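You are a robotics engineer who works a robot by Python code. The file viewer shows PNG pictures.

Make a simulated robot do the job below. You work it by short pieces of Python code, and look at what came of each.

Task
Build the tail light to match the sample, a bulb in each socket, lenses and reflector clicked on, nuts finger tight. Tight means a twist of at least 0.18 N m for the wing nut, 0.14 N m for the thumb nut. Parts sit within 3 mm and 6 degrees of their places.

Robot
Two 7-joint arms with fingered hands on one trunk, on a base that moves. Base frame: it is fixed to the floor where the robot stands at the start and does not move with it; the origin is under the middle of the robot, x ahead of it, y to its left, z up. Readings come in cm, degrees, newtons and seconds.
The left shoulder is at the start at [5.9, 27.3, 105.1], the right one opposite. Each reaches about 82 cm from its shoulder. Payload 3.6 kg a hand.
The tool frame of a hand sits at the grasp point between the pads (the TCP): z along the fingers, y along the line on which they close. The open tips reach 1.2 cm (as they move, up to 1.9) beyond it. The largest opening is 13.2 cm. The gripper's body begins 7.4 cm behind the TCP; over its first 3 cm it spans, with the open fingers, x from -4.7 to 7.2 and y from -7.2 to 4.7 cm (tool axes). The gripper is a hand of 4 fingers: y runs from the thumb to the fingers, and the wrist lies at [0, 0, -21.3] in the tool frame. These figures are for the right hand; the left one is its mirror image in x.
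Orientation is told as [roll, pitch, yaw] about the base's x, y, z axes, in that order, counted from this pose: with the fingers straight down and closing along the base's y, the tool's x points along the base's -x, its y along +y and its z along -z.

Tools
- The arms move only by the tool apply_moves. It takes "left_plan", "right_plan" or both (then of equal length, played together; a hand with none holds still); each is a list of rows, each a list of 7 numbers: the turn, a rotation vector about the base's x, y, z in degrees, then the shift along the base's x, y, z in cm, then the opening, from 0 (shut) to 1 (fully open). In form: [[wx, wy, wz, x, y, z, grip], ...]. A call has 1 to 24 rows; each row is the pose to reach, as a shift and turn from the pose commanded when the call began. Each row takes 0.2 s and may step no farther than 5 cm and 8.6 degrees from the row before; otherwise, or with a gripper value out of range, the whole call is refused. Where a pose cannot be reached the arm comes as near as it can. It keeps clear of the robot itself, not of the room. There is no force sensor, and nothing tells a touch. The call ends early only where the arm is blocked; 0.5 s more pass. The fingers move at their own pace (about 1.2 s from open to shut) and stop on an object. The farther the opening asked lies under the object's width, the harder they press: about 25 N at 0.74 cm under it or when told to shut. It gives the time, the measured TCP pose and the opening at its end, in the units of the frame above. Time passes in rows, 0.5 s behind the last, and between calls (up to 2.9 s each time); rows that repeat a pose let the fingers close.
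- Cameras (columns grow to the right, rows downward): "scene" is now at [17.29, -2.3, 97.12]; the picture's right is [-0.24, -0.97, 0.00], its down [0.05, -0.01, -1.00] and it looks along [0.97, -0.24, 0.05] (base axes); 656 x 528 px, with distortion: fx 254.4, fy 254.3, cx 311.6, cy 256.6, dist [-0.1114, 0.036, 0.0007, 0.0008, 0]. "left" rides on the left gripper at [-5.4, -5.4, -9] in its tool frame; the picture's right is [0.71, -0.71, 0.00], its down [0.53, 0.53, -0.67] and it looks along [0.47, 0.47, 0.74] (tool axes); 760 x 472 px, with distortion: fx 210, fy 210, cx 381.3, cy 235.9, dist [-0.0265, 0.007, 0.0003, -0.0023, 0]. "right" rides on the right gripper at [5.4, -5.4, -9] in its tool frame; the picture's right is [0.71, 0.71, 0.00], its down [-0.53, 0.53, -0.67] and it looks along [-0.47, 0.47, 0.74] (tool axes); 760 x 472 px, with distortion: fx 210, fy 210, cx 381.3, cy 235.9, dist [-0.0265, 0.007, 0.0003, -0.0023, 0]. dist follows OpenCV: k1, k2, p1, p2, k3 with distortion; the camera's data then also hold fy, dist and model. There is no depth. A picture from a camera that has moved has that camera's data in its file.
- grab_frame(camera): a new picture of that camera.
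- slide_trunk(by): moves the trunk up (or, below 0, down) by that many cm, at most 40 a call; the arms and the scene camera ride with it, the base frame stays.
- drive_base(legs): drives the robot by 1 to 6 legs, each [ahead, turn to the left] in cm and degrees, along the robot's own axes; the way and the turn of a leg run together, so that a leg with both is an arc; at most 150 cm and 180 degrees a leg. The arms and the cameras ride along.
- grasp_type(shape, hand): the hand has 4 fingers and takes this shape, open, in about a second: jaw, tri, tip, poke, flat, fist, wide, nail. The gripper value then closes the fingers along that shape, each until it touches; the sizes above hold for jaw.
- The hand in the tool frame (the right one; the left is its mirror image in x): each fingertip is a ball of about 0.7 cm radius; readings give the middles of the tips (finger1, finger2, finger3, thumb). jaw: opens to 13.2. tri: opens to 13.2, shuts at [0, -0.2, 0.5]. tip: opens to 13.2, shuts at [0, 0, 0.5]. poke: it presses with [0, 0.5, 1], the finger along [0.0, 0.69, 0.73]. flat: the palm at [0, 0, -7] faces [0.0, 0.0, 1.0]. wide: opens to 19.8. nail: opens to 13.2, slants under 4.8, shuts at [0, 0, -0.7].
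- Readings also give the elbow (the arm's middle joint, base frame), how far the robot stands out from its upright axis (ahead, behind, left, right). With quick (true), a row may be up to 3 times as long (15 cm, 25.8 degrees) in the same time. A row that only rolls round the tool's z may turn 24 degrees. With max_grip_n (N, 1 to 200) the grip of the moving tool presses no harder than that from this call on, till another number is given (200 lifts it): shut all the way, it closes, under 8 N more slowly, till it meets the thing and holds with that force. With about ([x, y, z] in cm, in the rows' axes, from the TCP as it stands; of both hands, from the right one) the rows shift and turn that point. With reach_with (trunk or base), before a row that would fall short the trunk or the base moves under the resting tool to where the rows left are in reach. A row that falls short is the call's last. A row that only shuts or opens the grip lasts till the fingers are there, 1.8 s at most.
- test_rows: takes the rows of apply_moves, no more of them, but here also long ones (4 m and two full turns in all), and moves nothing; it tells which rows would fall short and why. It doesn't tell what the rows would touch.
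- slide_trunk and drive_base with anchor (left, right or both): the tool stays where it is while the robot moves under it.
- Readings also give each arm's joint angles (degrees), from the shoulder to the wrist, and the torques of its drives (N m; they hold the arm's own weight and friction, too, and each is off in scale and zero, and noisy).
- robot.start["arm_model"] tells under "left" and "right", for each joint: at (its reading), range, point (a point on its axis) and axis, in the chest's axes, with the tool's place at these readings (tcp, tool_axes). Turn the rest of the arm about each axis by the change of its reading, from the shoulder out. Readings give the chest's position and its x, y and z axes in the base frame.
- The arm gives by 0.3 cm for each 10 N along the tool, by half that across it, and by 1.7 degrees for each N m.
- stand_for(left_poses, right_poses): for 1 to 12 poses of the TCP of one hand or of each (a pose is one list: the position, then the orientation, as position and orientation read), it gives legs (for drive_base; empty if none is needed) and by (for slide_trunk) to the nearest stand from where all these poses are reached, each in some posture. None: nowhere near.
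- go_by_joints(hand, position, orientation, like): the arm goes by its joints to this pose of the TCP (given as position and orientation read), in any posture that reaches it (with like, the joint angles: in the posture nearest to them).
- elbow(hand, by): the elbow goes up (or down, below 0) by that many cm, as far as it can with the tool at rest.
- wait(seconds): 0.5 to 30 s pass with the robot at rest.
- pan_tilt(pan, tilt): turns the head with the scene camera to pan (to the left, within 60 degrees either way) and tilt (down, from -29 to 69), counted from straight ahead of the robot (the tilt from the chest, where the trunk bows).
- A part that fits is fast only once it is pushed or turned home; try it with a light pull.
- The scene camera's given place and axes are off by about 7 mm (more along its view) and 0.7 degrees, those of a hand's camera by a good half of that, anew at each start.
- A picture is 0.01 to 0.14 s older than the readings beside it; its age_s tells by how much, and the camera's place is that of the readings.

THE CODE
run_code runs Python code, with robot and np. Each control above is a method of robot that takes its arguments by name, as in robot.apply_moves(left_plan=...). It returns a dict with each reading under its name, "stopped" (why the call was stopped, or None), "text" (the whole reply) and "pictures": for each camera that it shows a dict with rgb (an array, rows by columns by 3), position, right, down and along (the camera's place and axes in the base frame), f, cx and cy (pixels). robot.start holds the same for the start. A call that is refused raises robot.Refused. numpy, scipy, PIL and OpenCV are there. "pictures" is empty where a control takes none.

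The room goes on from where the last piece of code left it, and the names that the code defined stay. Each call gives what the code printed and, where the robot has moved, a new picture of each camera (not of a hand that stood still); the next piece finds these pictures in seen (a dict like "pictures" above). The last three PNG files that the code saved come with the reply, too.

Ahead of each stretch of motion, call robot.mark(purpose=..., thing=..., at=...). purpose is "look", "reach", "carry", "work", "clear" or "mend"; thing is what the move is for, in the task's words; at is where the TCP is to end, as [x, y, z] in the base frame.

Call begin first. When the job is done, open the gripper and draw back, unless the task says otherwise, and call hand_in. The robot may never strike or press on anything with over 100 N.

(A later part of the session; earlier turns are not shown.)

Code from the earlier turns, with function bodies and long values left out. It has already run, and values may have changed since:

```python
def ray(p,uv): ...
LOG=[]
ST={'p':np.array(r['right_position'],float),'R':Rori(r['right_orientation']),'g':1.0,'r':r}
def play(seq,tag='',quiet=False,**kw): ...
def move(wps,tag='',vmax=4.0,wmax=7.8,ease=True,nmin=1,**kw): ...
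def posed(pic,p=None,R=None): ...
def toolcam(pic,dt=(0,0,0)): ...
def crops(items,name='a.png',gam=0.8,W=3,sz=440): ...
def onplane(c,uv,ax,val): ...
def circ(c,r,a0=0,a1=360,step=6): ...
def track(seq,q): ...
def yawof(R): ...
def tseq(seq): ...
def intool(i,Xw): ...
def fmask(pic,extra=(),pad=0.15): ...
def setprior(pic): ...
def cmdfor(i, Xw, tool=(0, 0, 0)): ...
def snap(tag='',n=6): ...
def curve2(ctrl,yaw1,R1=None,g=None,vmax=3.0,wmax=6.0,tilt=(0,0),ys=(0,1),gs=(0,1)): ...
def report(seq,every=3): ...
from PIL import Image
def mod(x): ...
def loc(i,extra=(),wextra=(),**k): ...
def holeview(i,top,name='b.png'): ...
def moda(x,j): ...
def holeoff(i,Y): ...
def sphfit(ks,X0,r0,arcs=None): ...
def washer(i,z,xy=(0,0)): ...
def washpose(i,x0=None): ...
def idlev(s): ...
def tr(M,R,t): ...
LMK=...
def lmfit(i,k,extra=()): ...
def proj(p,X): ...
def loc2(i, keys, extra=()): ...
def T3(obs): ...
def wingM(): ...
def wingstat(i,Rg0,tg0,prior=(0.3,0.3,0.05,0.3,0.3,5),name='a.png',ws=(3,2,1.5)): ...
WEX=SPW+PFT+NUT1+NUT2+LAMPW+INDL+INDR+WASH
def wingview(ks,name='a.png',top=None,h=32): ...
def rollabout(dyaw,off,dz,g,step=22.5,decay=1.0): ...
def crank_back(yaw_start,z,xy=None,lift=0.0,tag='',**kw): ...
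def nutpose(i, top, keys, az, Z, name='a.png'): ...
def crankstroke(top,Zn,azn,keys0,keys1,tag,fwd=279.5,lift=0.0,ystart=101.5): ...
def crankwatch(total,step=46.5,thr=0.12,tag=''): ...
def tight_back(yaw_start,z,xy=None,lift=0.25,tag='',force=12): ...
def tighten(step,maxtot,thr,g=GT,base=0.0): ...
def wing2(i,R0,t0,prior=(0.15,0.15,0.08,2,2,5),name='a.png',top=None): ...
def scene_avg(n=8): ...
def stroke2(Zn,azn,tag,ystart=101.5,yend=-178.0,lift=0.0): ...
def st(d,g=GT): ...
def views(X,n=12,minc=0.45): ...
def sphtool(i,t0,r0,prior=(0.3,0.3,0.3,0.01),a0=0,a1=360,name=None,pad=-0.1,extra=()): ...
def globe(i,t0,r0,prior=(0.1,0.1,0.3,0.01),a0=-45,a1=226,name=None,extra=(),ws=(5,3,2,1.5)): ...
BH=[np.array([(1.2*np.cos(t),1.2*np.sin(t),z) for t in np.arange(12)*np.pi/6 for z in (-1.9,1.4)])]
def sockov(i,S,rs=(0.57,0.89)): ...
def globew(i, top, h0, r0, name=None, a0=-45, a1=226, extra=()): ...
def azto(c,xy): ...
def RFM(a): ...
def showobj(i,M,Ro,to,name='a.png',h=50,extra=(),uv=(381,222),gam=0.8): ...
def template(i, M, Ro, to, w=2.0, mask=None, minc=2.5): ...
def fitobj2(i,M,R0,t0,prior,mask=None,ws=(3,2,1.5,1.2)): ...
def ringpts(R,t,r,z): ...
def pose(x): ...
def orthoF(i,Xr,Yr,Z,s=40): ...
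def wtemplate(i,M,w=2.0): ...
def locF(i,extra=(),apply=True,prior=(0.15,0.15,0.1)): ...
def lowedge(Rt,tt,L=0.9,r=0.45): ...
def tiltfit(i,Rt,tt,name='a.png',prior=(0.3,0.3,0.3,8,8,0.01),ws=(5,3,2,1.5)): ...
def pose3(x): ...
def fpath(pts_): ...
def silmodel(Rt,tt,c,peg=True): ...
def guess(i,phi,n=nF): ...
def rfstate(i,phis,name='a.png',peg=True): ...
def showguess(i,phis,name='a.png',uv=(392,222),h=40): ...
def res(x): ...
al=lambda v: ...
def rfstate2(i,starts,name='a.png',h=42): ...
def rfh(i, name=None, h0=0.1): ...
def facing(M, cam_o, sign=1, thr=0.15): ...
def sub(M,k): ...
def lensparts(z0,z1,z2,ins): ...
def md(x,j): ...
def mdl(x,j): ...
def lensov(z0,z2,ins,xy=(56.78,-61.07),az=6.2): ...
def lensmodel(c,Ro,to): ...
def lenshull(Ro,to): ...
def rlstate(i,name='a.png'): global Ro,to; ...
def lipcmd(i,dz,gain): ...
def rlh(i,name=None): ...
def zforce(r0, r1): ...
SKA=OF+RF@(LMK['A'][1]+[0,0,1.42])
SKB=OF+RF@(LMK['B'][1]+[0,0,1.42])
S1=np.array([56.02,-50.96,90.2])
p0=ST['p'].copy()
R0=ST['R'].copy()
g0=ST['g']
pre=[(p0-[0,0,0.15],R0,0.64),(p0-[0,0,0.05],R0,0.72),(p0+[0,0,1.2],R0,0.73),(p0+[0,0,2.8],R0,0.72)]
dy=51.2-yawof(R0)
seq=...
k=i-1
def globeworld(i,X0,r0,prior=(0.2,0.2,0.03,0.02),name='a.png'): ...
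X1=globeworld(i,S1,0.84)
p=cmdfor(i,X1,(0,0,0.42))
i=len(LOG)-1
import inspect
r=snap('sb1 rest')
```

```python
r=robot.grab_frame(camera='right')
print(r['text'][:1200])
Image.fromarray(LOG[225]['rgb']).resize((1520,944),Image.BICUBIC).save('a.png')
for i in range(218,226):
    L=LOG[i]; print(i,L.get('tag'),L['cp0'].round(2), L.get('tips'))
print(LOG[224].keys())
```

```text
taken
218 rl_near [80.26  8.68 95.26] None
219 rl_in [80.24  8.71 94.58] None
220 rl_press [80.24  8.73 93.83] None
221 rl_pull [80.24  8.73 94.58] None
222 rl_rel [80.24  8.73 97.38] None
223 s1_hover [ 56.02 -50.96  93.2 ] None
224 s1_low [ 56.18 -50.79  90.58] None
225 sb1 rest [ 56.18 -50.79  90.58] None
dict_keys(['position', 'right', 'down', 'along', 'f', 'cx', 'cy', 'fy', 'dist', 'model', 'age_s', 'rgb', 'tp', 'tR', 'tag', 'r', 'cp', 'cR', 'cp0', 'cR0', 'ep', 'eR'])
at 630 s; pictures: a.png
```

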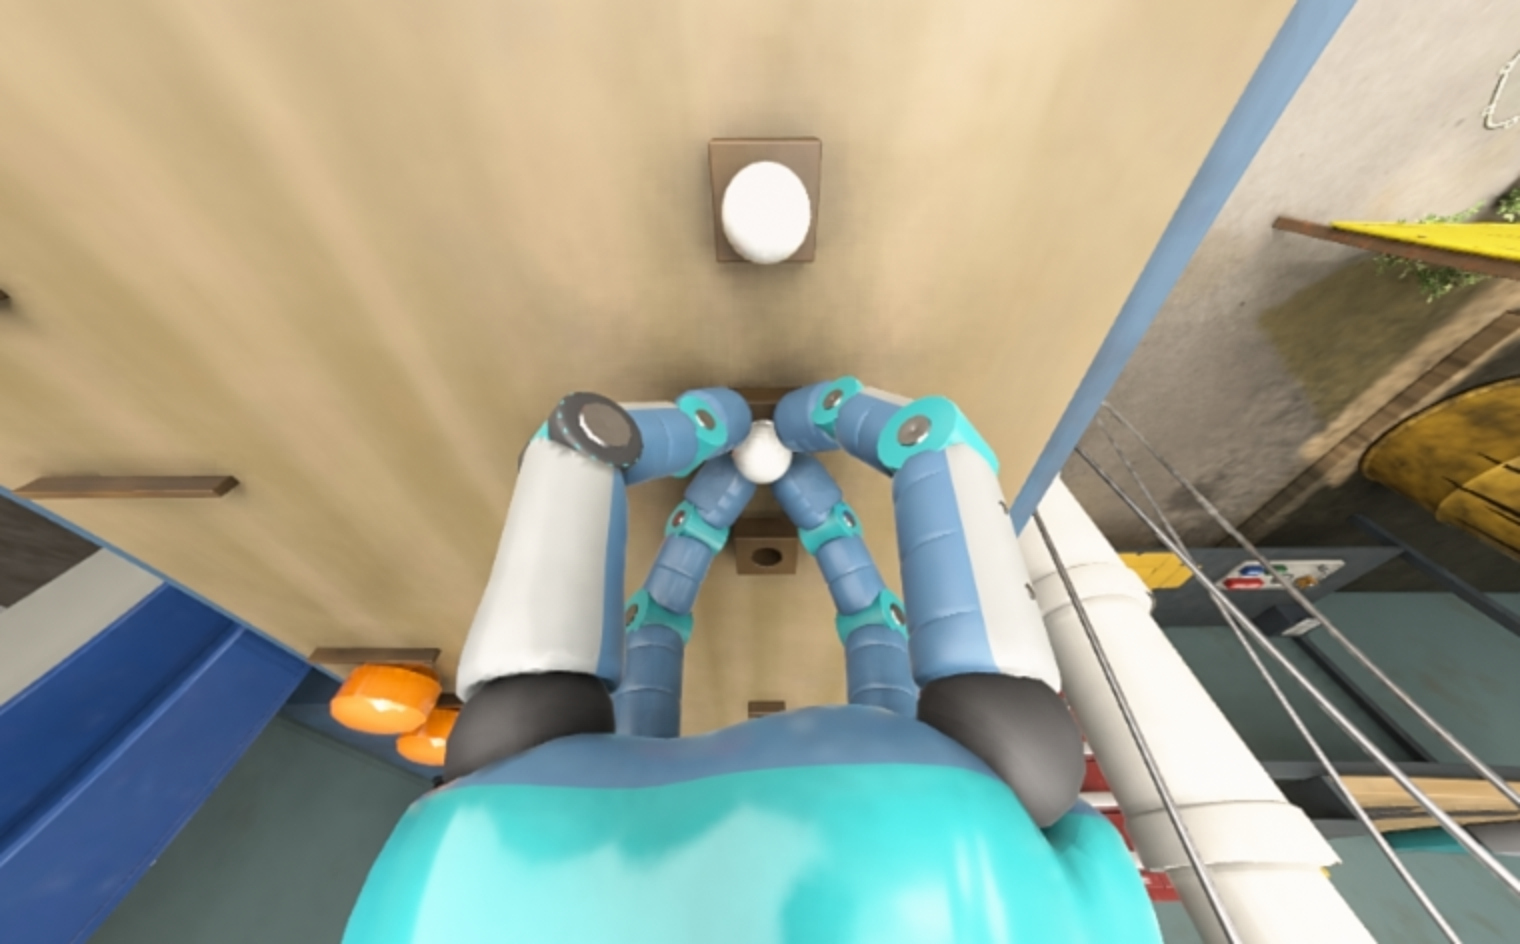

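```python
for i in range(165,226):
    L=LOG[i]; print(i,L['tag'],L['cp0'].round(2), L['r']['right_opening'], L['r']['right_fingertips'], round(L['r']['time_s'],1))
r=robot.wait(seconds=0.5); ST['r']=r
print(r['right_position'],r['right_opening'],r['right_fingertips'],r['right_joint torques'])
```

```text
165 wn2_s3 [79.36 16.43 93.74] 1.96 [[1.69, 0.07, 0.52], [0.05, 1.71, 0.49], [-1.72, -0.05, 0.54], [-0.02, -1.79, 0.61]] 489.6
166 wn2_s4b [79.36 16.43 93.76] 2.12 [[1.44, -0.01, 0.36], [0.0, 1.33, 0.42], [-1.49, 0.04, 0.43], [-0.07, -1.43, 0.45]] 494.2
167 wn2_s4 [79.36 16.43 93.69] 2.19 [[1.74, 0.01, 0.53], [0.04, 1.71, 0.45], [-1.74, -0.02, 0.51], [0.0, -1.64, 0.49]] 497.0
168 wn2_s5b [79.36 16.43 93.68] 2.17 [[1.25, -0.01, 0.32], [0.04, 1.2, 0.33], [-1.22, -0.04, 0.42], [0.0, -1.54, 0.4]] 501.5
169 wn2_s5 [79.36 16.43 93.61] 2.02 [[1.63, -0.01, 0.48], [-0.03, 1.76, 0.5], [-1.68, -0.06, 0.56], [-0.04, -1.71, 0.6]] 504.4
170 wn2_s6b [79.36 16.43 93.61] 2.0 [[1.63, -0.01, 0.48], [-0.03, 1.76, 0.5], [-1.68, -0.06, 0.56], [0.02, -1.75, 0.51]] 508.5
171 wn2_s6 [79.36 16.43 93.54] 2.01 [[1.63, -0.01, 0.48], [-0.03, 1.76, 0.5], [-1.68, -0.06, 0.56], [-0.01, -1.62, 0.63]] 511.5
172 wn2_t0 [79.36 16.43 93.47] 1.6 [[1.46, -0.02, 0.52], [0.03, 1.45, 0.49], [-1.31, 0.03, 0.56], [0.01, -1.37, 0.48]] 515.0
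173 wn2_t1 [79.36 16.43 93.41] 1.55 [[1.57, 0.05, 0.42], [0.03, 1.45, 0.49], [-1.54, -0.02, 0.58], [-0.01, -1.51, 0.57]] 518.9
174 wn2_t2 [79.36 16.43 93.41] 1.58 [[1.53, -0.05, 0.54], [0.03, 1.45, 0.49], [-1.55, 0.0, 0.47], [-0.01, -1.51, 0.57]] 523.0
175 wn2_rel [79.36 16.43 95.61] 3.5 [[2.48, 0.03, 0.49], [0.0, 2.44, 0.48], [-2.41, -0.01, 0.54], [0.06, -2.46, 0.68]] 527.8
176 bb_hover [ 55.4  -45.13  94.3 ] 3.6 [[2.51, 0.09, 0.49], [-0.1, 2.5, 0.51], [-2.48, 0.01, 0.59], [0.01, -2.49, 0.59]] 533.1
177 bb_low [ 55.36 -45.08  90.95] 2.76 [[2.02, 0.03, 0.52], [0.0, 2.08, 0.52], [-2.02, -0.05, 0.62], [-0.07, -2.2, 0.52]] 534.4
178 bb_grip [ 55.36 -45.08  90.95] 1.61 [[1.07, 0.0, 0.32], [-0.05, 1.08, 0.33], [-1.1, -0.03, 0.25], [-0.02, -1.16, 0.37]] 535.6
179 bb_lift [ 55.36 -45.08  93.55] 1.51 [[1.07, 0.0, 0.32], [-0.05, 1.08, 0.33], [-1.1, -0.03, 0.25], [-0.02, -1.16, 0.37]] 536.9
180 bb_over [80.25  8.46 94.49] 1.56 [[1.07, 0.0, 0.32], [-0.05, 1.08, 0.33], [-1.1, -0.03, 0.25], [-0.02, -0.95, 0.34]] 541.6
181 bb_near [80.25  8.52 93.63] 1.56 [[1.07, 0.0, 0.32], [-0.05, 1.08, 0.33], [-1.1, -0.03, 0.25], [-0.02, -0.95, 0.34]] 542.7
182 bb_in [80.26  8.47 93.17] 1.36 [[0.79, 0.0, 0.19], [-0.05, 0.73, 0.2], [-0.76, -0.06, 0.25], [0.03, -0.89, 0.29]] 543.8
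183 bb_in2 [80.26  8.47 93.68] 1.31 [[1.23, 0.04, 0.47], [0.09, 1.17, 0.51], [-1.19, -0.01, 0.55], [0.04, -1.24, 0.45]] 545.3
184 bb_in3 [80.26  8.47 93.58] 1.74 [[1.52, 0.0, 0.5], [0.07, 1.56, 0.47], [-1.55, 0.04, 0.5], [0.05, -1.51, 0.43]] 546.0
185 bb_up [80.28  8.23 94.23] 1.76 [[1.52, 0.0, 0.5], [0.07, 1.56, 0.47], [-1.55, 0.04, 0.5], [0.05, -1.51, 0.43]] 547.1
186 bb_up2 [80.26  8.48 94.56] 1.76 [[1.52, 0.0, 0.5], [0.07, 1.56, 0.47], [-1.55, 0.04, 0.5], [0.05, -1.51, 0.43]] 548.2
187 bb_in4 [80.25  8.5  93.96] 1.76 [[1.52, 0.0, 0.5], [0.07, 1.56, 0.47], [-1.55, 0.04, 0.5], [0.05, -1.51, 0.43]] 549.2
188 bb_in5 [80.26  8.4  93.36] 1.76 [[1.52, 0.0, 0.5], [0.07, 1.56, 0.47], [-1.55, 0.04, 0.5], [0.05, -1.51, 0.43]] 550.2
189 bb_top [80.27  8.37 96.1 ] 0.0 [[0.7, -0.01, 0.65], [-0.05, 0.53, 0.59], [-0.68, 0.08, 0.51], [-0.07, -0.55, 0.65]] 556.2
190 bb_press [80.27  8.37 95.25] 0.0 [[0.64, 0.0, 0.61], [-0.05, 0.53, 0.59], [-0.64, 0.03, 0.47], [-0.02, -0.46, 0.54]] 557.2
191 bb_pull0 [80.27  8.33 93.55] 2.12 [[1.61, -0.01, 0.49], [0.07, 1.65, 0.52], [-1.58, -0.06, 0.51], [0.02, -1.56, 0.51]] 560.1
192 bb_pull1 [80.27  8.33 93.95] 1.93 [[1.32, 0.05, 0.48], [-0.03, 1.49, 0.55], [-1.42, 0.02, 0.35], [-0.03, -1.53, 0.6]] 561.0
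193 bb_back [80.27  8.38 93.4 ] 2.31 [[1.89, 0.06, 0.51], [0.0, 1.86, 0.54], [-1.92, 0.0, 0.51], [0.05, -1.96, 0.62]] 565.8
194 bb_rel [80.27  8.38 96.6 ] 2.96 [[2.18, 0.02, 0.52], [0.06, 2.28, 0.52], [-2.17, -0.04, 0.54], [-0.02, -2.26, 0.6]] 567.0
195 rf_hover [ 61.91 -48.86  92.6 ] 5.31 [[3.43, -0.03, 0.52], [-0.03, 3.43, 0.48], [-3.45, -0.04, 0.53], [-0.08, -3.38, 0.55]] 571.3
196 rf_low [ 61.87 -48.81  90.02] 4.9 [[3.09, 0.0, 0.54], [0.03, 3.04, 0.55], [-3.17, -0.09, 0.56], [0.01, -3.09, 0.52]] 572.5
197 rf_grip [ 61.87 -48.81  90.02] 4.05 [[2.65, 0.01, 0.55], [-0.01, 2.59, 0.42], [-2.63, 0.02, 0.52], [0.0, -2.65, 0.53]] 573.6
198 rf_lift [ 61.87 -48.81  92.62] 4.2 [[2.52, -0.04, 0.49], [-0.01, 2.59, 0.42], [-2.63, 0.02, 0.52], [0.01, -2.57, 0.39]] 574.8
199 rf_over [66.56  6.97 94.16] 4.16 [[2.52, -0.04, 0.49], [-0.01, 2.59, 0.42], [-2.52, 0.03, 0.45], [0.06, -2.64, 0.51]] 579.1
200 rf_near [66.34  6.93 92.41] 3.85 [[1.78, 0.04, 0.25], [-0.03, 2.17, 0.28], [-1.84, -0.01, 0.09], [0.04, -2.26, 0.4]] 580.4
201 rf_m1 [65.6   6.91 91.76] 3.59 [[2.37, 0.05, 0.44], [-0.03, 2.4, 0.55], [-2.39, -0.01, 0.51], [-0.01, -2.54, 0.52]] 581.7
202 rf_m2 [66.81  6.27 93.22] 3.57 [[2.5, 0.02, 0.61], [-0.01, 2.56, 0.46], [-2.5, 0.05, 0.53], [-0.01, -2.54, 0.52]] 583.8
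203 rf_m3 [67.91  5.69 93.22] 3.63 [[2.5, 0.02, 0.61], [-0.02, 2.93, 0.5], [-2.5, 0.05, 0.53], [-0.01, -2.54, 0.52]] 585.3
204 rf_m4 [68.18  5.55 94.04] 3.55 [[2.5, 0.02, 0.61], [-0.03, 2.5, 0.61], [-2.5, 0.05, 0.53], [0.01, -2.51, 0.6]] 586.6
205 rf_m5 [69.37  4.92 93.24] 3.59 [[2.5, 0.02, 0.61], [0.03, 2.43, 0.58], [-2.5, 0.05, 0.53], [0.01, -2.51, 0.6]] 588.1
206 rf_top [66.58  6.92 93.5 ] 0.06 [[0.85, 0.05, 0.63], [0.06, 0.83, 0.58], [-0.85, 0.06, 0.54], [0.01, -0.81, 0.57]] 589.9
207 rf_press [66.58  6.92 92.4 ] 0.0 [[0.55, 0.03, 0.52], [-0.07, 0.4, 0.55], [-0.65, 0.01, 0.61], [-0.04, -0.45, 0.66]] 591.1
208 rf_p0 [66.58  6.92 91.62] 4.72 [[3.0, 0.01, 0.6], [-0.02, 2.99, 0.56], [-2.98, -0.05, 0.57], [-0.03, -2.94, 0.57]] 593.8
209 rf_p1 [66.58  6.92 91.62] 4.07 [[2.6, 0.04, 0.4], [-0.01, 2.69, 0.54], [-2.67, 0.03, 0.51], [0.05, -2.62, 0.49]] 597.2
210 rf_p2 [66.58  6.92 91.95] 4.04 [[2.66, 0.04, 0.47], [-0.01, 2.69, 0.54], [-2.67, 0.03, 0.51], [0.05, -2.62, 0.49]] 598.0
211 rf_rel [66.58  6.92 93.95] 5.11 [[3.22, 0.04, 0.48], [-0.04, 3.18, 0.43], [-3.16, -0.03, 0.46], [0.0, -3.17, 0.5]] 599.5
212 rl_hover [ 56.8  -61.07  94.2 ] 10.16 [[5.83, -0.09, 0.52], [-0.03, 5.8, 0.47], [-5.79, -0.03, 0.5], [0.02, -5.81, 0.46]] 604.1
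213 rl_low [ 56.74 -61.05  90.74] 9.4 [[5.4, 0.01, 0.45], [0.0, 5.37, 0.51], [-5.53, 0.05, 0.53], [0.01, -5.49, 0.58]] 605.4
214 rl_grip [ 56.74 -61.05  90.74] 7.95 [[4.64, 0.01, 0.53], [0.07, 4.53, 0.51], [-4.36, 0.0, 0.51], [-0.01, -4.77, 0.65]] 606.6
215 rl_lift [ 56.74 -61.05  94.94] 7.9 [[4.64, 0.01, 0.53], [-0.08, 4.44, 0.52], [-4.31, 0.05, 0.48], [-0.01, -4.77, 0.65]] 607.9
216 rl_over [ 60.81 -12.98 101.01] 7.8 [[4.49, -0.04, 0.51], [0.01, 4.5, 0.51], [-4.42, -0.04, 0.5], [-0.01, -4.71, 0.45]] 611.5
217 rl_over [80.32  8.58 96.99] 7.73 [[4.49, -0.04, 0.51], [0.01, 4.5, 0.51], [-4.42, -0.04, 0.5], [-0.01, -4.71, 0.45]] 615.0
218 rl_near [80.26  8.68 95.26] 7.73 [[4.49, -0.04, 0.51], [0.01, 4.5, 0.51], [-4.42, -0.04, 0.5], [-0.01, -4.71, 0.45]] 616.3
219 rl_in [80.24  8.71 94.58] 7.42 [[4.29, 0.0, 0.53], [0.0, 4.35, 0.5], [-4.24, 0.02, 0.59], [0.03, -4.51, 0.59]] 617.6
220 rl_press [80.24  8.73 93.83] 7.39 [[4.29, 0.0, 0.53], [0.0, 4.35, 0.5], [-4.24, 0.02, 0.59], [0.03, -4.51, 0.59]] 619.3
221 rl_pull [80.24  8.73 94.58] 7.38 [[4.29, 0.0, 0.53], [0.0, 4.35, 0.5], [-4.2, -0.05, 0.61], [0.03, -4.51, 0.59]] 620.7
222 rl_rel [80.24  8.73 97.38] 9.56 [[5.49, -0.04, 0.66], [-0.02, 5.5, 0.49], [-5.61, -0.06, 0.58], [0.01, -5.52, 0.43]] 623.4
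223 s1_hover [ 56.02 -50.96  93.2 ] 3.25 [[2.25, -0.05, 0.47], [0.02, 2.15, 0.51], [-2.13, -0.02, 0.45], [0.03, -2.18, 0.49]] 628.8
224 s1_low [ 56.18 -50.79  90.58] 2.62 [[1.57, 0.03, 0.33], [0.02, 1.5, 0.26], [-1.36, -0.06, 0.32], [-0.05, -1.81, 0.45]] 630.1
225 sb1 rest [ 56.18 -50.79  90.58] 2.62 [[1.57, 0.03, 0.33], [0.02, 1.5, 0.26], [-1.36, -0.06, 0.32], [-0.05, -1.81, 0.45]] 630.1
[55.94, -50.75, 90.86] 2.43 [[1.85, 0.0, 0.46], [0.01, 1.89, 0.49], [-1.9, 0.09, 0.51], [-0.01, -1.84, 0.45]] [-7.63, 9.12, -4.45, 1.58, 0.01, 0.02, -0.03]
at 631 s; pictures: scene
```

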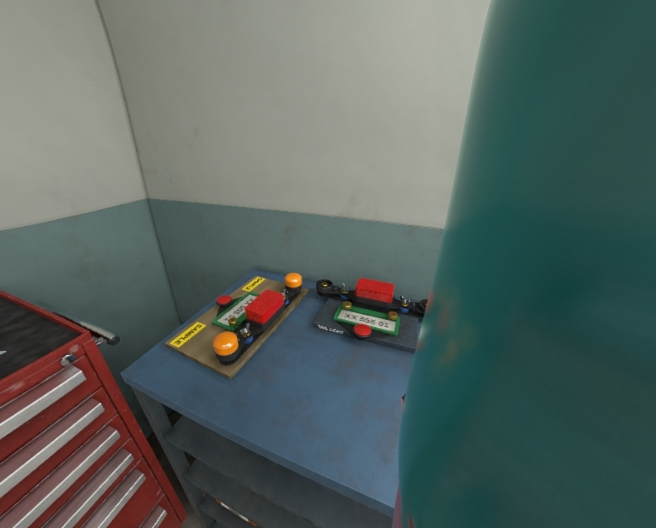

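```python
snap('sb1 rest2');i=len(LOG)-1
x=globe(i,(0.04,-0.04,0.42),0.82,name=None)
crops([(LOG[225],(381,222),50),(LOG[i],(381,222),50),(LOG[223],(381,190),50)],'a.png',W=3,sz=520,gam=0.9)
```

```text
mad/inl/n [(0.06, 1.0, 34)]
  globe in tool [ 0.29 -0.07  0.39  0.84] sd [0.09 0.1  0.16 0.01]
at 631 s; pictures: a.png
```

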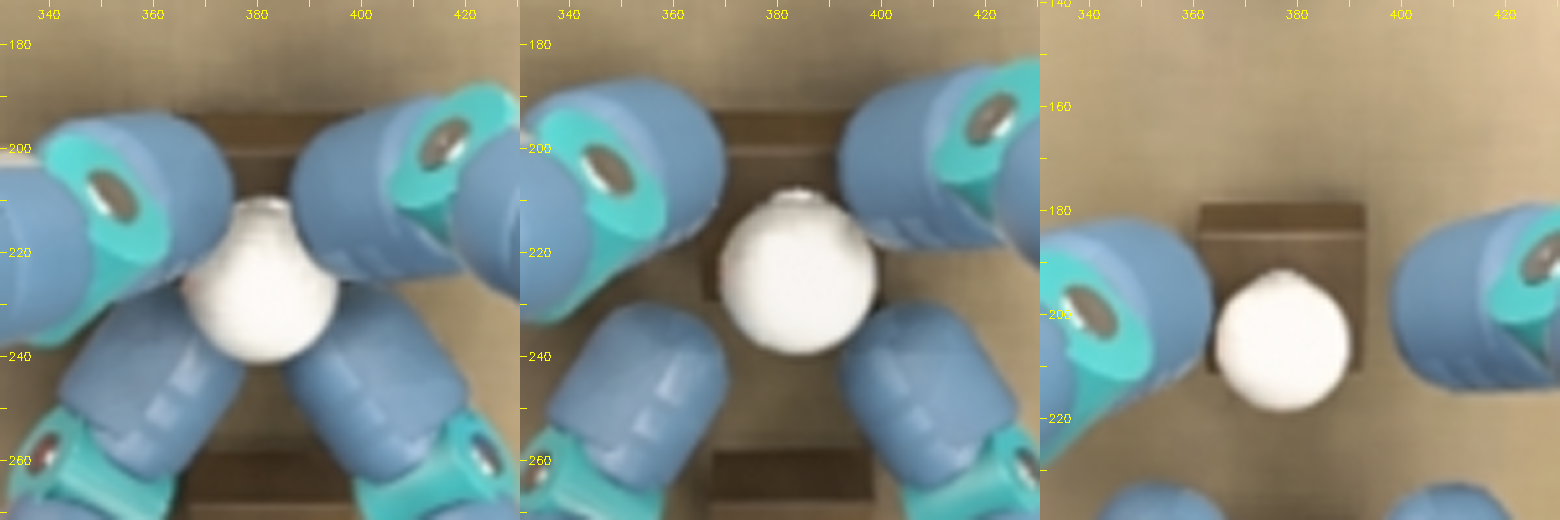

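```python
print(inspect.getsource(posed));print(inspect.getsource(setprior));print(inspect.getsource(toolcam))
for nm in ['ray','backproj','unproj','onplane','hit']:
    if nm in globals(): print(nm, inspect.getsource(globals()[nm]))
for k in (223,224,226): print(k,LOG[k]['cp0'],LOG[k]['tp'],LOG[k]['ep'])
crops([(LOG[226],(382,215),30),(LOG[223],(378,197),30),(LOG[226],(383,100),40)],'a.png',W=3,sz=520,gam=0.8)
```

```text
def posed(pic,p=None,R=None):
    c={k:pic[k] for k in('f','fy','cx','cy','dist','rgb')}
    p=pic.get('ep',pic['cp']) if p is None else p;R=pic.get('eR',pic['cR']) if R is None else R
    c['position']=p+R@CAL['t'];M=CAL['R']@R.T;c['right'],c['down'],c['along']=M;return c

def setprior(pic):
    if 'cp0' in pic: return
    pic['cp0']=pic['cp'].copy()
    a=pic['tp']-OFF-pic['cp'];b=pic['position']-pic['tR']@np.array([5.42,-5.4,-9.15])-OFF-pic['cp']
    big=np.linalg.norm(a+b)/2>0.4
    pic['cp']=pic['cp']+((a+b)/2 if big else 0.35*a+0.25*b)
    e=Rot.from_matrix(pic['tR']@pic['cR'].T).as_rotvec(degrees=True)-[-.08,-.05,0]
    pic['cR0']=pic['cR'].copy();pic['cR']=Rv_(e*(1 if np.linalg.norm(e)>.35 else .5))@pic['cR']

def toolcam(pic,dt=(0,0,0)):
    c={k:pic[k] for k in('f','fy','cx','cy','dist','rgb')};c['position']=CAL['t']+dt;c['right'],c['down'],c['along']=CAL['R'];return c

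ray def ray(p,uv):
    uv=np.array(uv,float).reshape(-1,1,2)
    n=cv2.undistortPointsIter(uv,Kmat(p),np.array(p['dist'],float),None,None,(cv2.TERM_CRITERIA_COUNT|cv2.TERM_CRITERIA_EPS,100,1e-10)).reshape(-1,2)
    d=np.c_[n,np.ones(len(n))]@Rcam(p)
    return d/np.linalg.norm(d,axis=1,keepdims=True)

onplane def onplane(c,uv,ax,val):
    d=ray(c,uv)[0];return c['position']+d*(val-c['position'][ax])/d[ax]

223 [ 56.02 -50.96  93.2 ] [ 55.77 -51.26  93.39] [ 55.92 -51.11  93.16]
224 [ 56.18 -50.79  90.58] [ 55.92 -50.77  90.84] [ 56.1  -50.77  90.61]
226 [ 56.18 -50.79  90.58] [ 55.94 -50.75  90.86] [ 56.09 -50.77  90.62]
at 631 s; pictures: a.png
```

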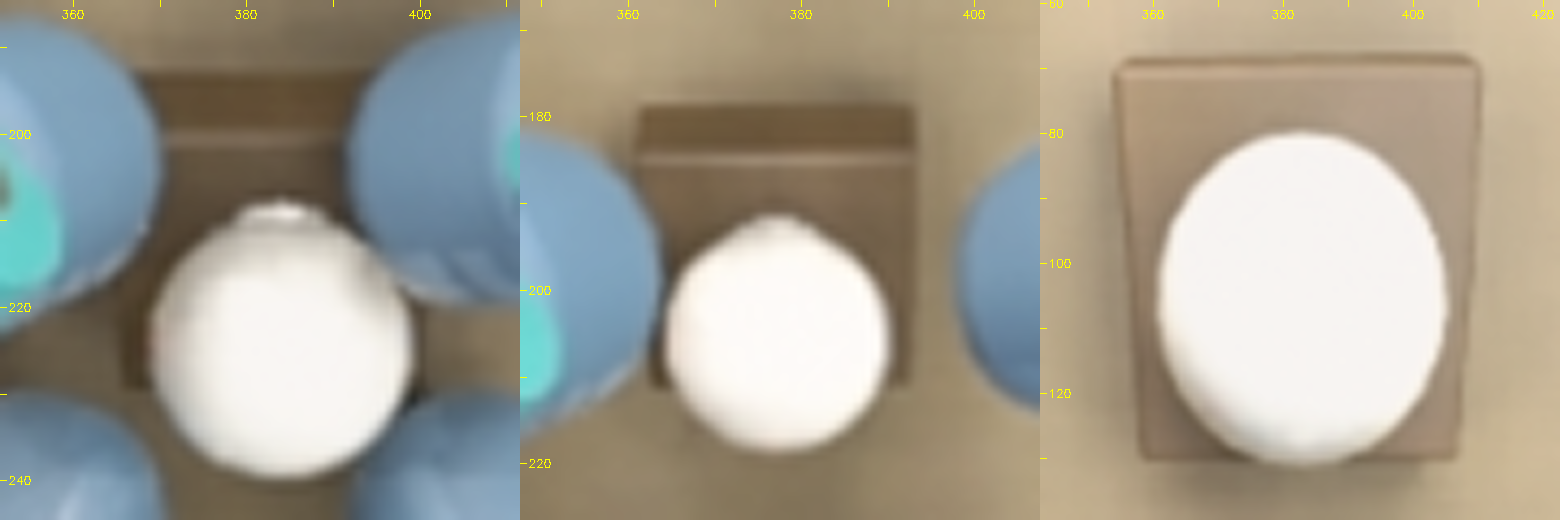

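```python
for k,(u0,vb,vt,vf,ul,ur) in {226:(382.8,192.8,200.2,229.3,365.8,400.3),223:(377.5,178.4,184.3,211.0,362.5,392.6)}.items():
    c=posed(LOG[k])
    B=onplane(c,(u0,vb),2,88.45)
    d=ray(c,(u0,vt))[0];t=np.linalg.norm((B-c['position'])[:2])/np.linalg.norm(d[:2]);T=c['position']+t*d
    Fl=onplane(c,(ul,vf),2,T[2]);Fr=onplane(c,(ur,vf),2,T[2])
    mid=((Fl+Fr)/2+T)/2
    print(k,'B',B,'T',T,'w',np.linalg.norm(Fl-Fr),'depth',np.linalg.norm((Fl+Fr)/2-T),'mid',mid,'tool',intool(k,mid))
    for z in (90.1,90.2,90.3):
        g=onplane(c,(384.0,224.3) if k==226 else (377.2,205.6),2,z);print('   globe',g,intool(k,g))
# second block: both faces nearly from above
c=posed(LOG[226])
for z in (89.25,89.35,89.45):
    P=[onplane(c,uv,2,z) for uv in [(354,70),(410.5,69),(406.5,130.3),(358.3,130.3)]]
    print(z,np.mean(P,0),[round(np.linalg.norm(P[j]-P[j-1]),2) for j in range(4)])
```

```text
226 B [ 56.11 -52.    88.45] T [ 56.12 -52.    89.25] w 2.1804896305258534 depth 2.1531858001102346 mid [ 55.99 -50.93  89.25] tool [ 0.19 -0.02  1.37]
   globe [ 55.94 -50.96  90.1 ] [ 0.24 -0.    0.52]
   globe [ 55.95 -51.04  90.2 ] [ 0.29 -0.06  0.42]
   globe [ 55.96 -51.12  90.3 ] [ 0.35 -0.12  0.32]
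223 B [ 56.25 -51.94  88.45] T [ 56.24 -51.94  89.29] w 2.2055203920387605 depth 2.167264155318125 mid [ 56.14 -50.86  89.29] tool [-0.33 -0.01  3.88]
   globe [ 56.15 -50.8   90.1 ] [-0.38  0.02  3.06]
   globe [ 56.15 -50.87  90.2 ] [-0.33 -0.03  2.96]
   globe [ 56.16 -50.94  90.3 ] [-0.28 -0.07  2.86]
89.25 [ 56.66 -56.74  89.25] [np.float64(2.16), np.float64(2.16), np.float64(2.19), np.float64(2.16)]
89.35 [ 56.67 -56.75  89.35] [np.float64(2.14), np.float64(2.13), np.float64(2.17), np.float64(2.14)]
89.45 [ 56.67 -56.77  89.45] [np.float64(2.12), np.float64(2.11), np.float64(2.15), np.float64(2.12)]
at 631 s; pictures: none, as the robot has not moved
```

```python
p=ST['p']+np.array([-0.09,-0.14,-0.17]);R=ST['R'].copy()
robot.mark(purpose='reach',thing='first small bulb',at=[float(v) for v in p])
play([(p,R,0.175),(p,R,0.175),(p,R,0.09),(p,R,0.09),(p,R,0.09)],'s1_grip',max_grip_n=4)
i=len(LOG)-1
x=globe(i,(0.0,0.0,0.0),0.84,prior=(0.08,0.08,0.5,0.01),name='a.png')
```

```text
t 632.6 stop None pos [56.03, -51.09, 90.86] ori [0.0, 0.1, 51.3] open 1.7 jaw
   q [-29.5, 65.1, -118.0, 89.2, -67.5, -59.7, 95.6] tau [-7.43, 8.29, -3.55, 0.78, 0.27, -0.04, 0.0] elb [66.94, -29.36, 127.75] chest [13.18, -16.39, 139.36]
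   err [-0.06 -0.16  0.45] [-0.08  0.06  0.1 ] pic 227
  mad/inl/n [(0.19, 0.88, 32)]
  globe in tool [-0.17 -0.03  0.3   0.84] sd [0.07 0.07 0.1  0.01]
at 633 s; pictures: scene, right, a.png
```

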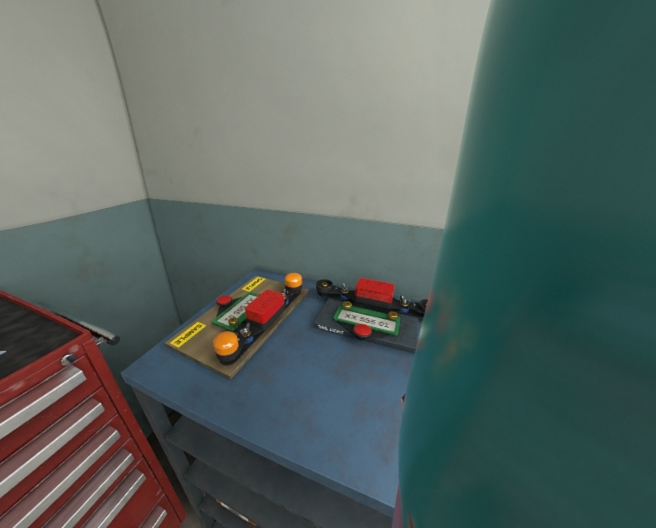

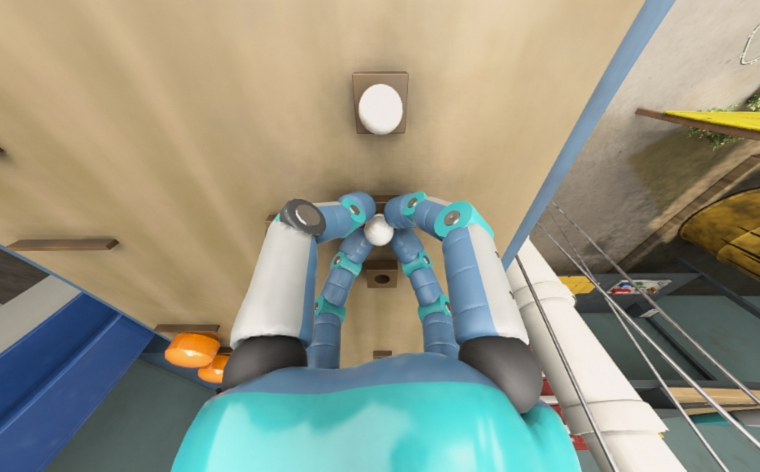

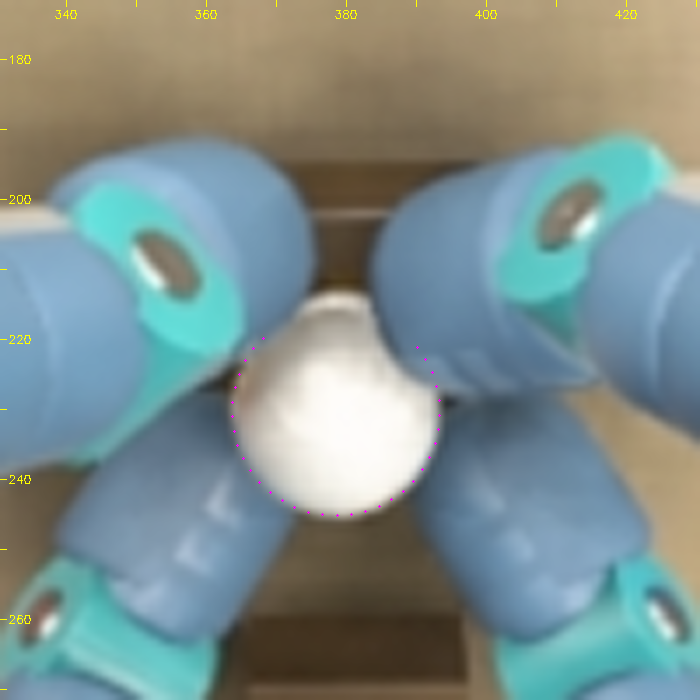

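```python
print(ST['r']['right_fingertips'])
print([ (k,LOG[k]['r']['right_joint torques']) for k in (223,224,226,227)])
print(zforce(LOG[223]['r'],LOG[227]['r']),zforce(LOG[223]['r'],LOG[226]['r']))
snap('s1_grip2');i=len(LOG)-1
x=globe(i,(-0.1,0.0,0.2),0.84,prior=(0.08,0.08,0.5,0.01),name='a.png')
```

```text
[[1.18, 0.07, 0.34], [0.02, 1.68, 0.63], [-1.68, -0.02, 0.66], [0.01, -1.29, 0.53]]
[(223, [-7.97, 9.64, -4.73, 1.81, 0.13, 0.04, -0.07]), (224, [-8.24, 9.61, -4.59, 1.83, 0.05, -0.04, -0.09]), (226, [-7.63, 9.12, -4.45, 1.58, 0.01, 0.02, -0.03]), (227, [-7.43, 8.29, -3.55, 0.78, 0.27, -0.04, 0.0])]
[ 0.9 -0.3 -4.4] [-0.3  0.3 -1. ]
  mad/inl/n [(0.2, 0.88, 32)]
  globe in tool [-0.17 -0.04  0.29  0.84] sd [0.06 0.06 0.1  0.01]
at 633 s; pictures: a.png
```

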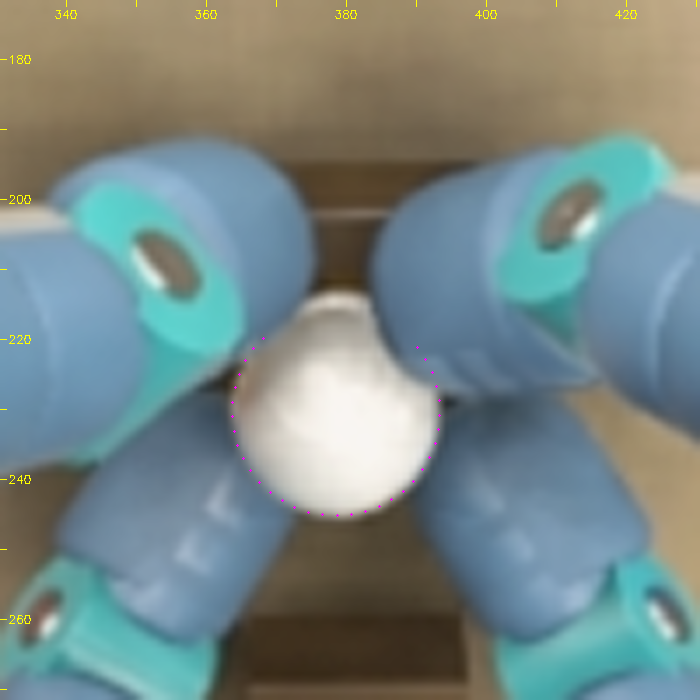

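```python
robot.mark(purpose='carry',thing='first small bulb',at=[81.78,-5.42,93.6])
p0=ST['p'].copy();R=ST['R'].copy()
play([(p0+[0,0,dz],R,0.09) for dz in (0.2,0.35,0.5,0.65,0.8)],'s1_lift')
i=len(LOG)-1;print(ST['r']['right_fingertips'])
x=globe(i,(0.0,0.0,0.0),0.84,prior=(0.08,0.08,0.5,0.01),name='a.png')
```

```text
t 634.8 stop None pos [56.05, -51.03, 91.53] ori [-0.1, 0.0, 51.1] open 1.82 jaw
   q [-29.8, 66.0, -118.0, 90.6, -67.7, -60.2, 95.0] tau [-8.0, 9.2, -4.5, 1.44, 0.09, 0.03, -0.03] elb [67.26, -29.1, 128.33] chest [13.22, -16.44, 139.36]
   err [-0.04 -0.1   0.32] [-0.06 -0.08 -0.1 ] pic 229
[[1.16, -0.01, 0.3], [0.05, 1.38, 0.52], [-1.56, -0.07, 0.44], [-0.02, -1.28, 0.42]]
  mad/inl/n [(0.11, 0.88, 33)]
  globe in tool [-0.05 -0.01  0.23  0.81] sd [0.07 0.07 0.12 0.01]
at 635 s; pictures: scene, right, a.png
```

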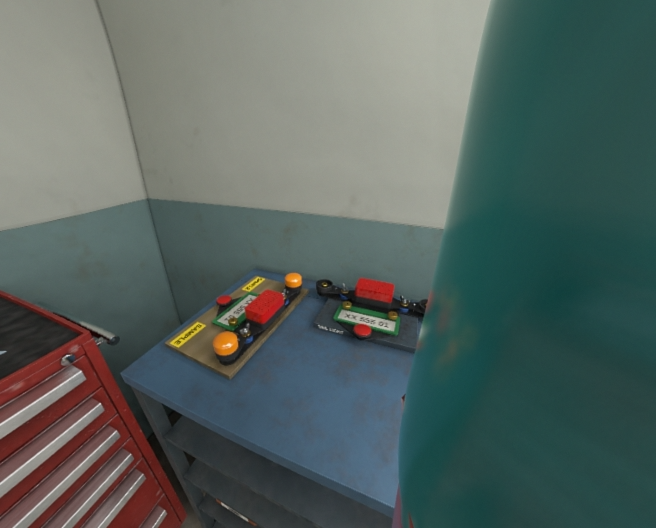

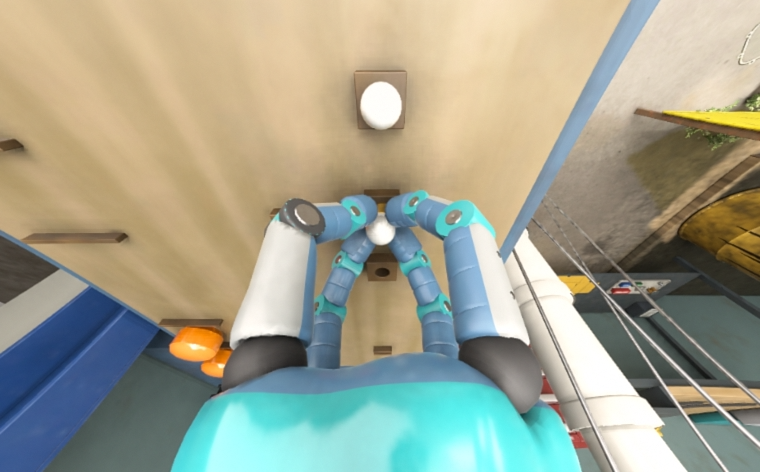

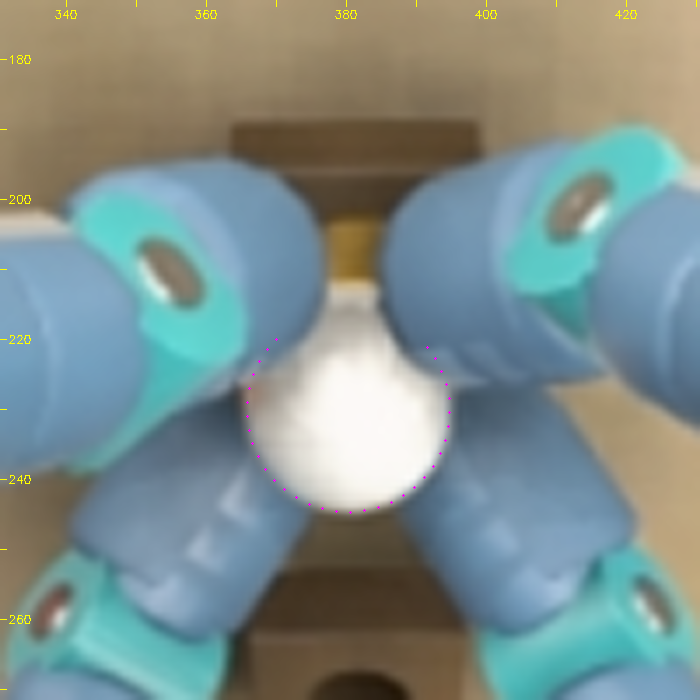

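```python
p0=ST['p'].copy()
pe=np.array([SKA[0],SKA[1],95.3]) if np.ndim(SKA)==1 else None
print(SKA,SKB,pe)
seq=curve2([(p0[0],p0[1],96),(p0[0],p0[1],100),(54,-22,100),(62,-3,100),(pe[0],pe[1],100),(pe[0],pe[1],98),pe],0,vmax=3.4)
report(seq)
print(np.array([s[0] for s in seq]).round(2))
```

```text
[81.78 -5.42 92.43] [78.7  22.35 92.47] [81.78 -5.42 95.3 ]
rows 20 test True maxstep [ 5.  5.  6.  9. 26.  6. 24.] wall [44.4 48.2] ikerr 0.01
[[ -30.   68. -118.   94.  -68.  -61.   94.    0.   68.  -29.  129.]
 [ -22.   83. -120.  116.  -66.  -59.   84.    0.   71.  -24.  135.]
 [ -10.   97. -119.  130.  -56.  -47.   75.    0.   73.  -19.  141.]
 [   4.  108. -113.  135.  -36.  -31.   63.    0.   72.  -17.  147.]
 [  14.  114. -102.  130.    6.  -17.   30.    0.   71.  -16.  149.]
 [  11.  112.  -87.  115.   79.  -14.  -37.    0.   72.  -16.  149.]
 [  14.  104.  -85.   91.  126.  -22.  -85.    0.   72.  -14.  144.]
 [  13.  101.  -85.   88.  127.  -22.  -87.    0.   73.  -14.  143.]]
[[ 56.08 -50.82  92.84]
 [ 56.05 -48.91  95.39]
 [ 56.14 -45.94  96.72]
 [ 56.38 -42.78  97.54]
 [ 56.75 -39.58  98.11]
 [ 57.27 -36.38  98.53]
 [ 57.94 -33.19  98.86]
 [ 58.76 -30.03  99.11]
 [ 59.74 -26.92  99.3 ]
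 [ 60.91 -23.86  99.44]
 [ 62.28 -20.89  99.54]
 [ 63.86 -18.03  99.59]
 [ 65.68 -15.31  99.59]
 [ 67.75 -12.78  99.54]
 [ 70.08 -10.49  99.43]
 [ 72.68  -8.51  99.22]
 [ 75.52  -6.93  98.89]
 [ 78.55  -5.84  98.29]
 [ 81.39  -5.41  96.85]
 [ 81.78  -5.42  95.3 ]]
at 635 s; pictures: scene
```

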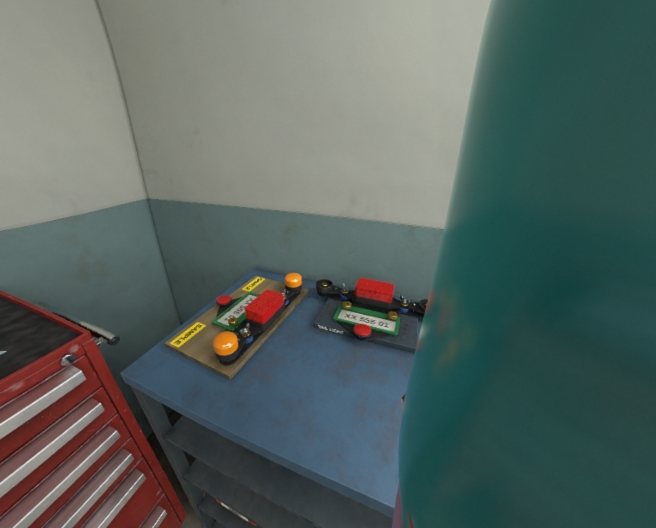

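```python
R=ST['R'].copy()
seq=curve2([(p0[0],p0[1],96),(p0[0],p0[1],100),(51,-20,100),(60,3,100),(pe[0],pe[1]+1.5,100),(pe[0],pe[1],98),pe],0,vmax=3.2)
seq=[(p0+[0,0,0.5],R,ST['g'])]+seq
report(seq)
T=track(seq,ST['r']['right_joint angles'])
if np.abs(np.diff(T[:,:7],axis=0)).max()<26 and tseq(seq) is True:
    play(seq,'s1_over')
    i=len(LOG)-1;print(ST['r']['right_fingertips'])
    x=globe(i,(0.0,0.0,0.0),0.84,prior=(0.08,0.08,0.5,0.01),name='a.png')
```

```text
rows 23 test True maxstep [ 5.  5.  4.  8. 18.  5. 18.] wall [44.4 48.2] ikerr 0.01
[[ -30.   66. -118.   91.  -68.  -60.   95.    0.   68.  -29.  128.]
 [ -26.   77. -120.  108.  -67.  -61.   87.    0.   70.  -26.  133.]
 [ -16.   90. -119.  126.  -59.  -54.   77.    0.   72.  -21.  138.]
 [  -3.  101. -116.  136.  -44.  -43.   67.    0.   73.  -18.  143.]
 [  12.  110. -111.  138.  -17.  -29.   48.    0.   72.  -17.  147.]
 [  20.  113. -101.  130.   29.  -20.   12.    0.   71.  -16.  149.]
 [  24.  110.  -94.  114.   83.  -19.  -40.    0.   72.  -15.  148.]
 [  22.  103.  -94.   91.  127.  -21.  -87.    0.   72.  -14.  144.]
 [  20.  101.  -94.   88.  130.  -21.  -89.    0.   73.  -13.  143.]]
t 640.0 stop None pos [81.97, -5.58, 95.51] ori [-0.1, 0.1, 51.1] open 1.79 jaw
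   q [16.1, 101.4, -89.0, 88.0, 129.7, -21.4, -89.4] tau [2.01, 14.35, 1.46, -1.14, -0.09, 0.02, 0.01] elb [72.31, -13.6, 143.21] chest [13.22, -16.4, 139.31]
   err [ 0.19 -0.16  0.21] [-0.14 -0.02 -0.1 ] pic 230
[[1.19, 0.05, 0.28], [0.05, 1.38, 0.52], [-1.5, -0.02, 0.51], [-0.01, -1.14, 0.35]]
  mad/inl/n [(0.24, 0.91, 32)]
  globe in tool [-0.04 -0.02  0.04  0.76] sd [0.07 0.07 0.11 0.01]
at 640 s; pictures: scene, right, a.png
```

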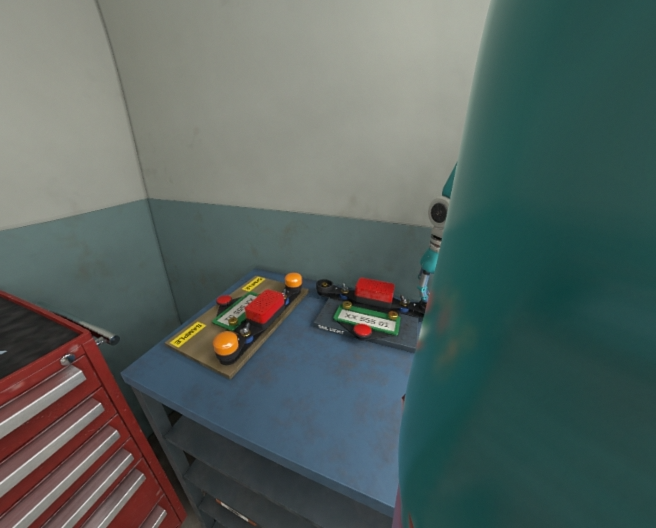

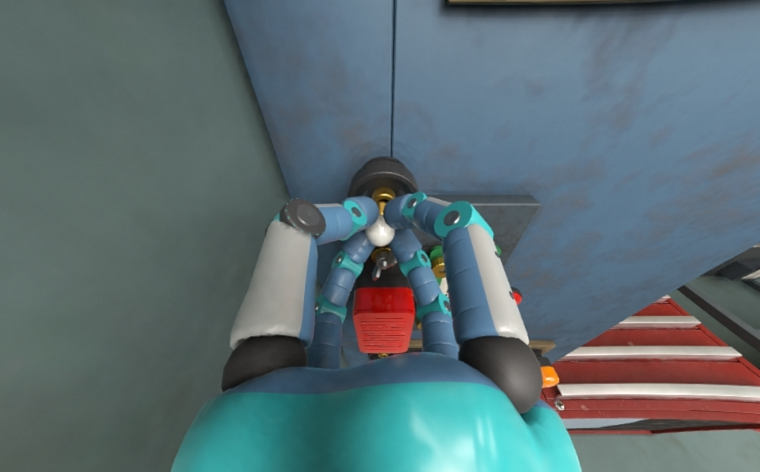

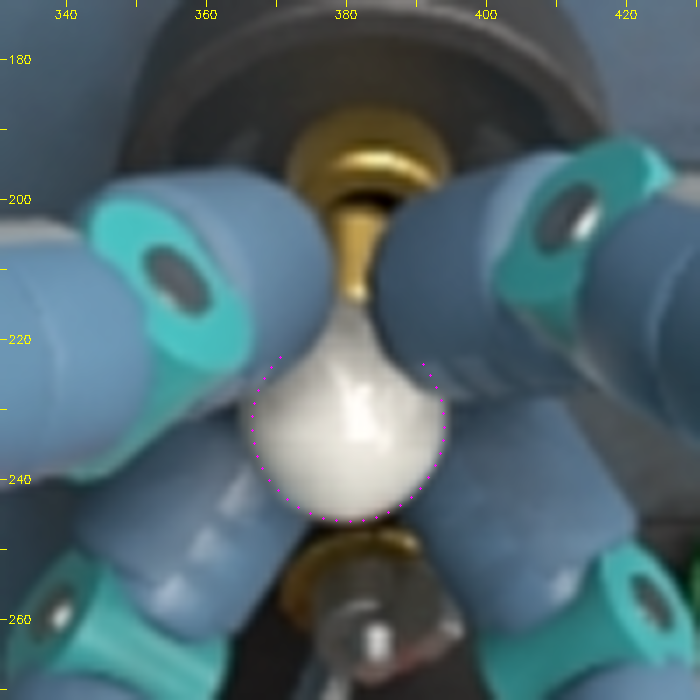

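```python
print(BH.shape, BH.min(0),BH.max(0))
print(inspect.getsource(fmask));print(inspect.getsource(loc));print(WEX if np.size(WEX)<10 else 'wex')
print(LMK.keys(), {k:LMK[k][1] for k in LMK})
SH=np.vstack([circ(np.array([0,0,z]),r_,0,360,20)[0] for z,r_ in [(-0.8,0.3),(-0.4,0.8),(0.1,0.9),(0.6,0.8),(2.2,0.5)]])
i=230
loc2(i,['A','N1','N2'],extra=[SH])
print('socket in tool',intool(i,SKA))
c=toolcam(LOG[i])
base=np.vstack([circ(np.array([-0.04,-0.02,0.04+z]),0.41,0,360,12)[0] for z in (1.85,)])
crops([(LOG[i],(383,200),25),(LOG[i],(383,200),25,[proj(c,sockov(i,SKA,(0.47,0.79))),proj(c,base)])],'a.png',W=2,sz=700,gam=0.7)
```

```text
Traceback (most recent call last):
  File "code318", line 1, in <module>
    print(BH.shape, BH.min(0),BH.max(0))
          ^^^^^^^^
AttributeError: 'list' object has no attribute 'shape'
at 640 s; pictures: none, as the robot has not moved
```

```python
print([np.shape(b) for b in BH])
print(LMK.keys(), {k:LMK[k][1] for k in LMK})
SH=np.vstack([circ(np.array([0,0,z]),r_,0,360,20)[0] for z,r_ in [(-0.8,0.3),(-0.4,0.8),(0.1,0.9),(0.6,0.8),(2.2,0.5)]])
i=230
loc2(i,['A','N1','N2'],extra=[SH])
print('socket in tool',intool(i,SKA))
c=toolcam(LOG[i])
base=np.vstack([circ(np.array([-0.04,-0.02,0.04+z]),0.41,0,360,12)[0] for z in (1.85,)])
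crops([(LOG[i],(383,200),25),(LOG[i],(383,200),25,[proj(c,sockov(i,SKA,(0.47,0.79))),proj(c,base)])],'a.png',W=2,sz=700,gam=0.7)
```

```text
[(24, 3)]
dict_keys(['A', 'B', 'L', 'N1', 'N2']) {'A': array([  0.02, -13.96,   1.32]), 'B': array([-0.03, 13.98,  1.36]), 'L': array([0.  , 0.  , 1.08]), 'N1': array([-5.59,  5.82,  1.82]), 'N2': array([-5.59, -5.82,  1.82])}
 pic 230 s1_over [ 0.03  0.07  0.   -0.   -0.   -0.06] sd [0.05 0.04 0.05] 15 mad 0.10
  loc2 shift [-0.02 -0.13  0.03] sd [0.01 0.03 0.06] ep-cmd [ 0.13 -0.08  0.02]
socket in tool [0.02 0.15 2.89]
at 640 s; pictures: a.png
```

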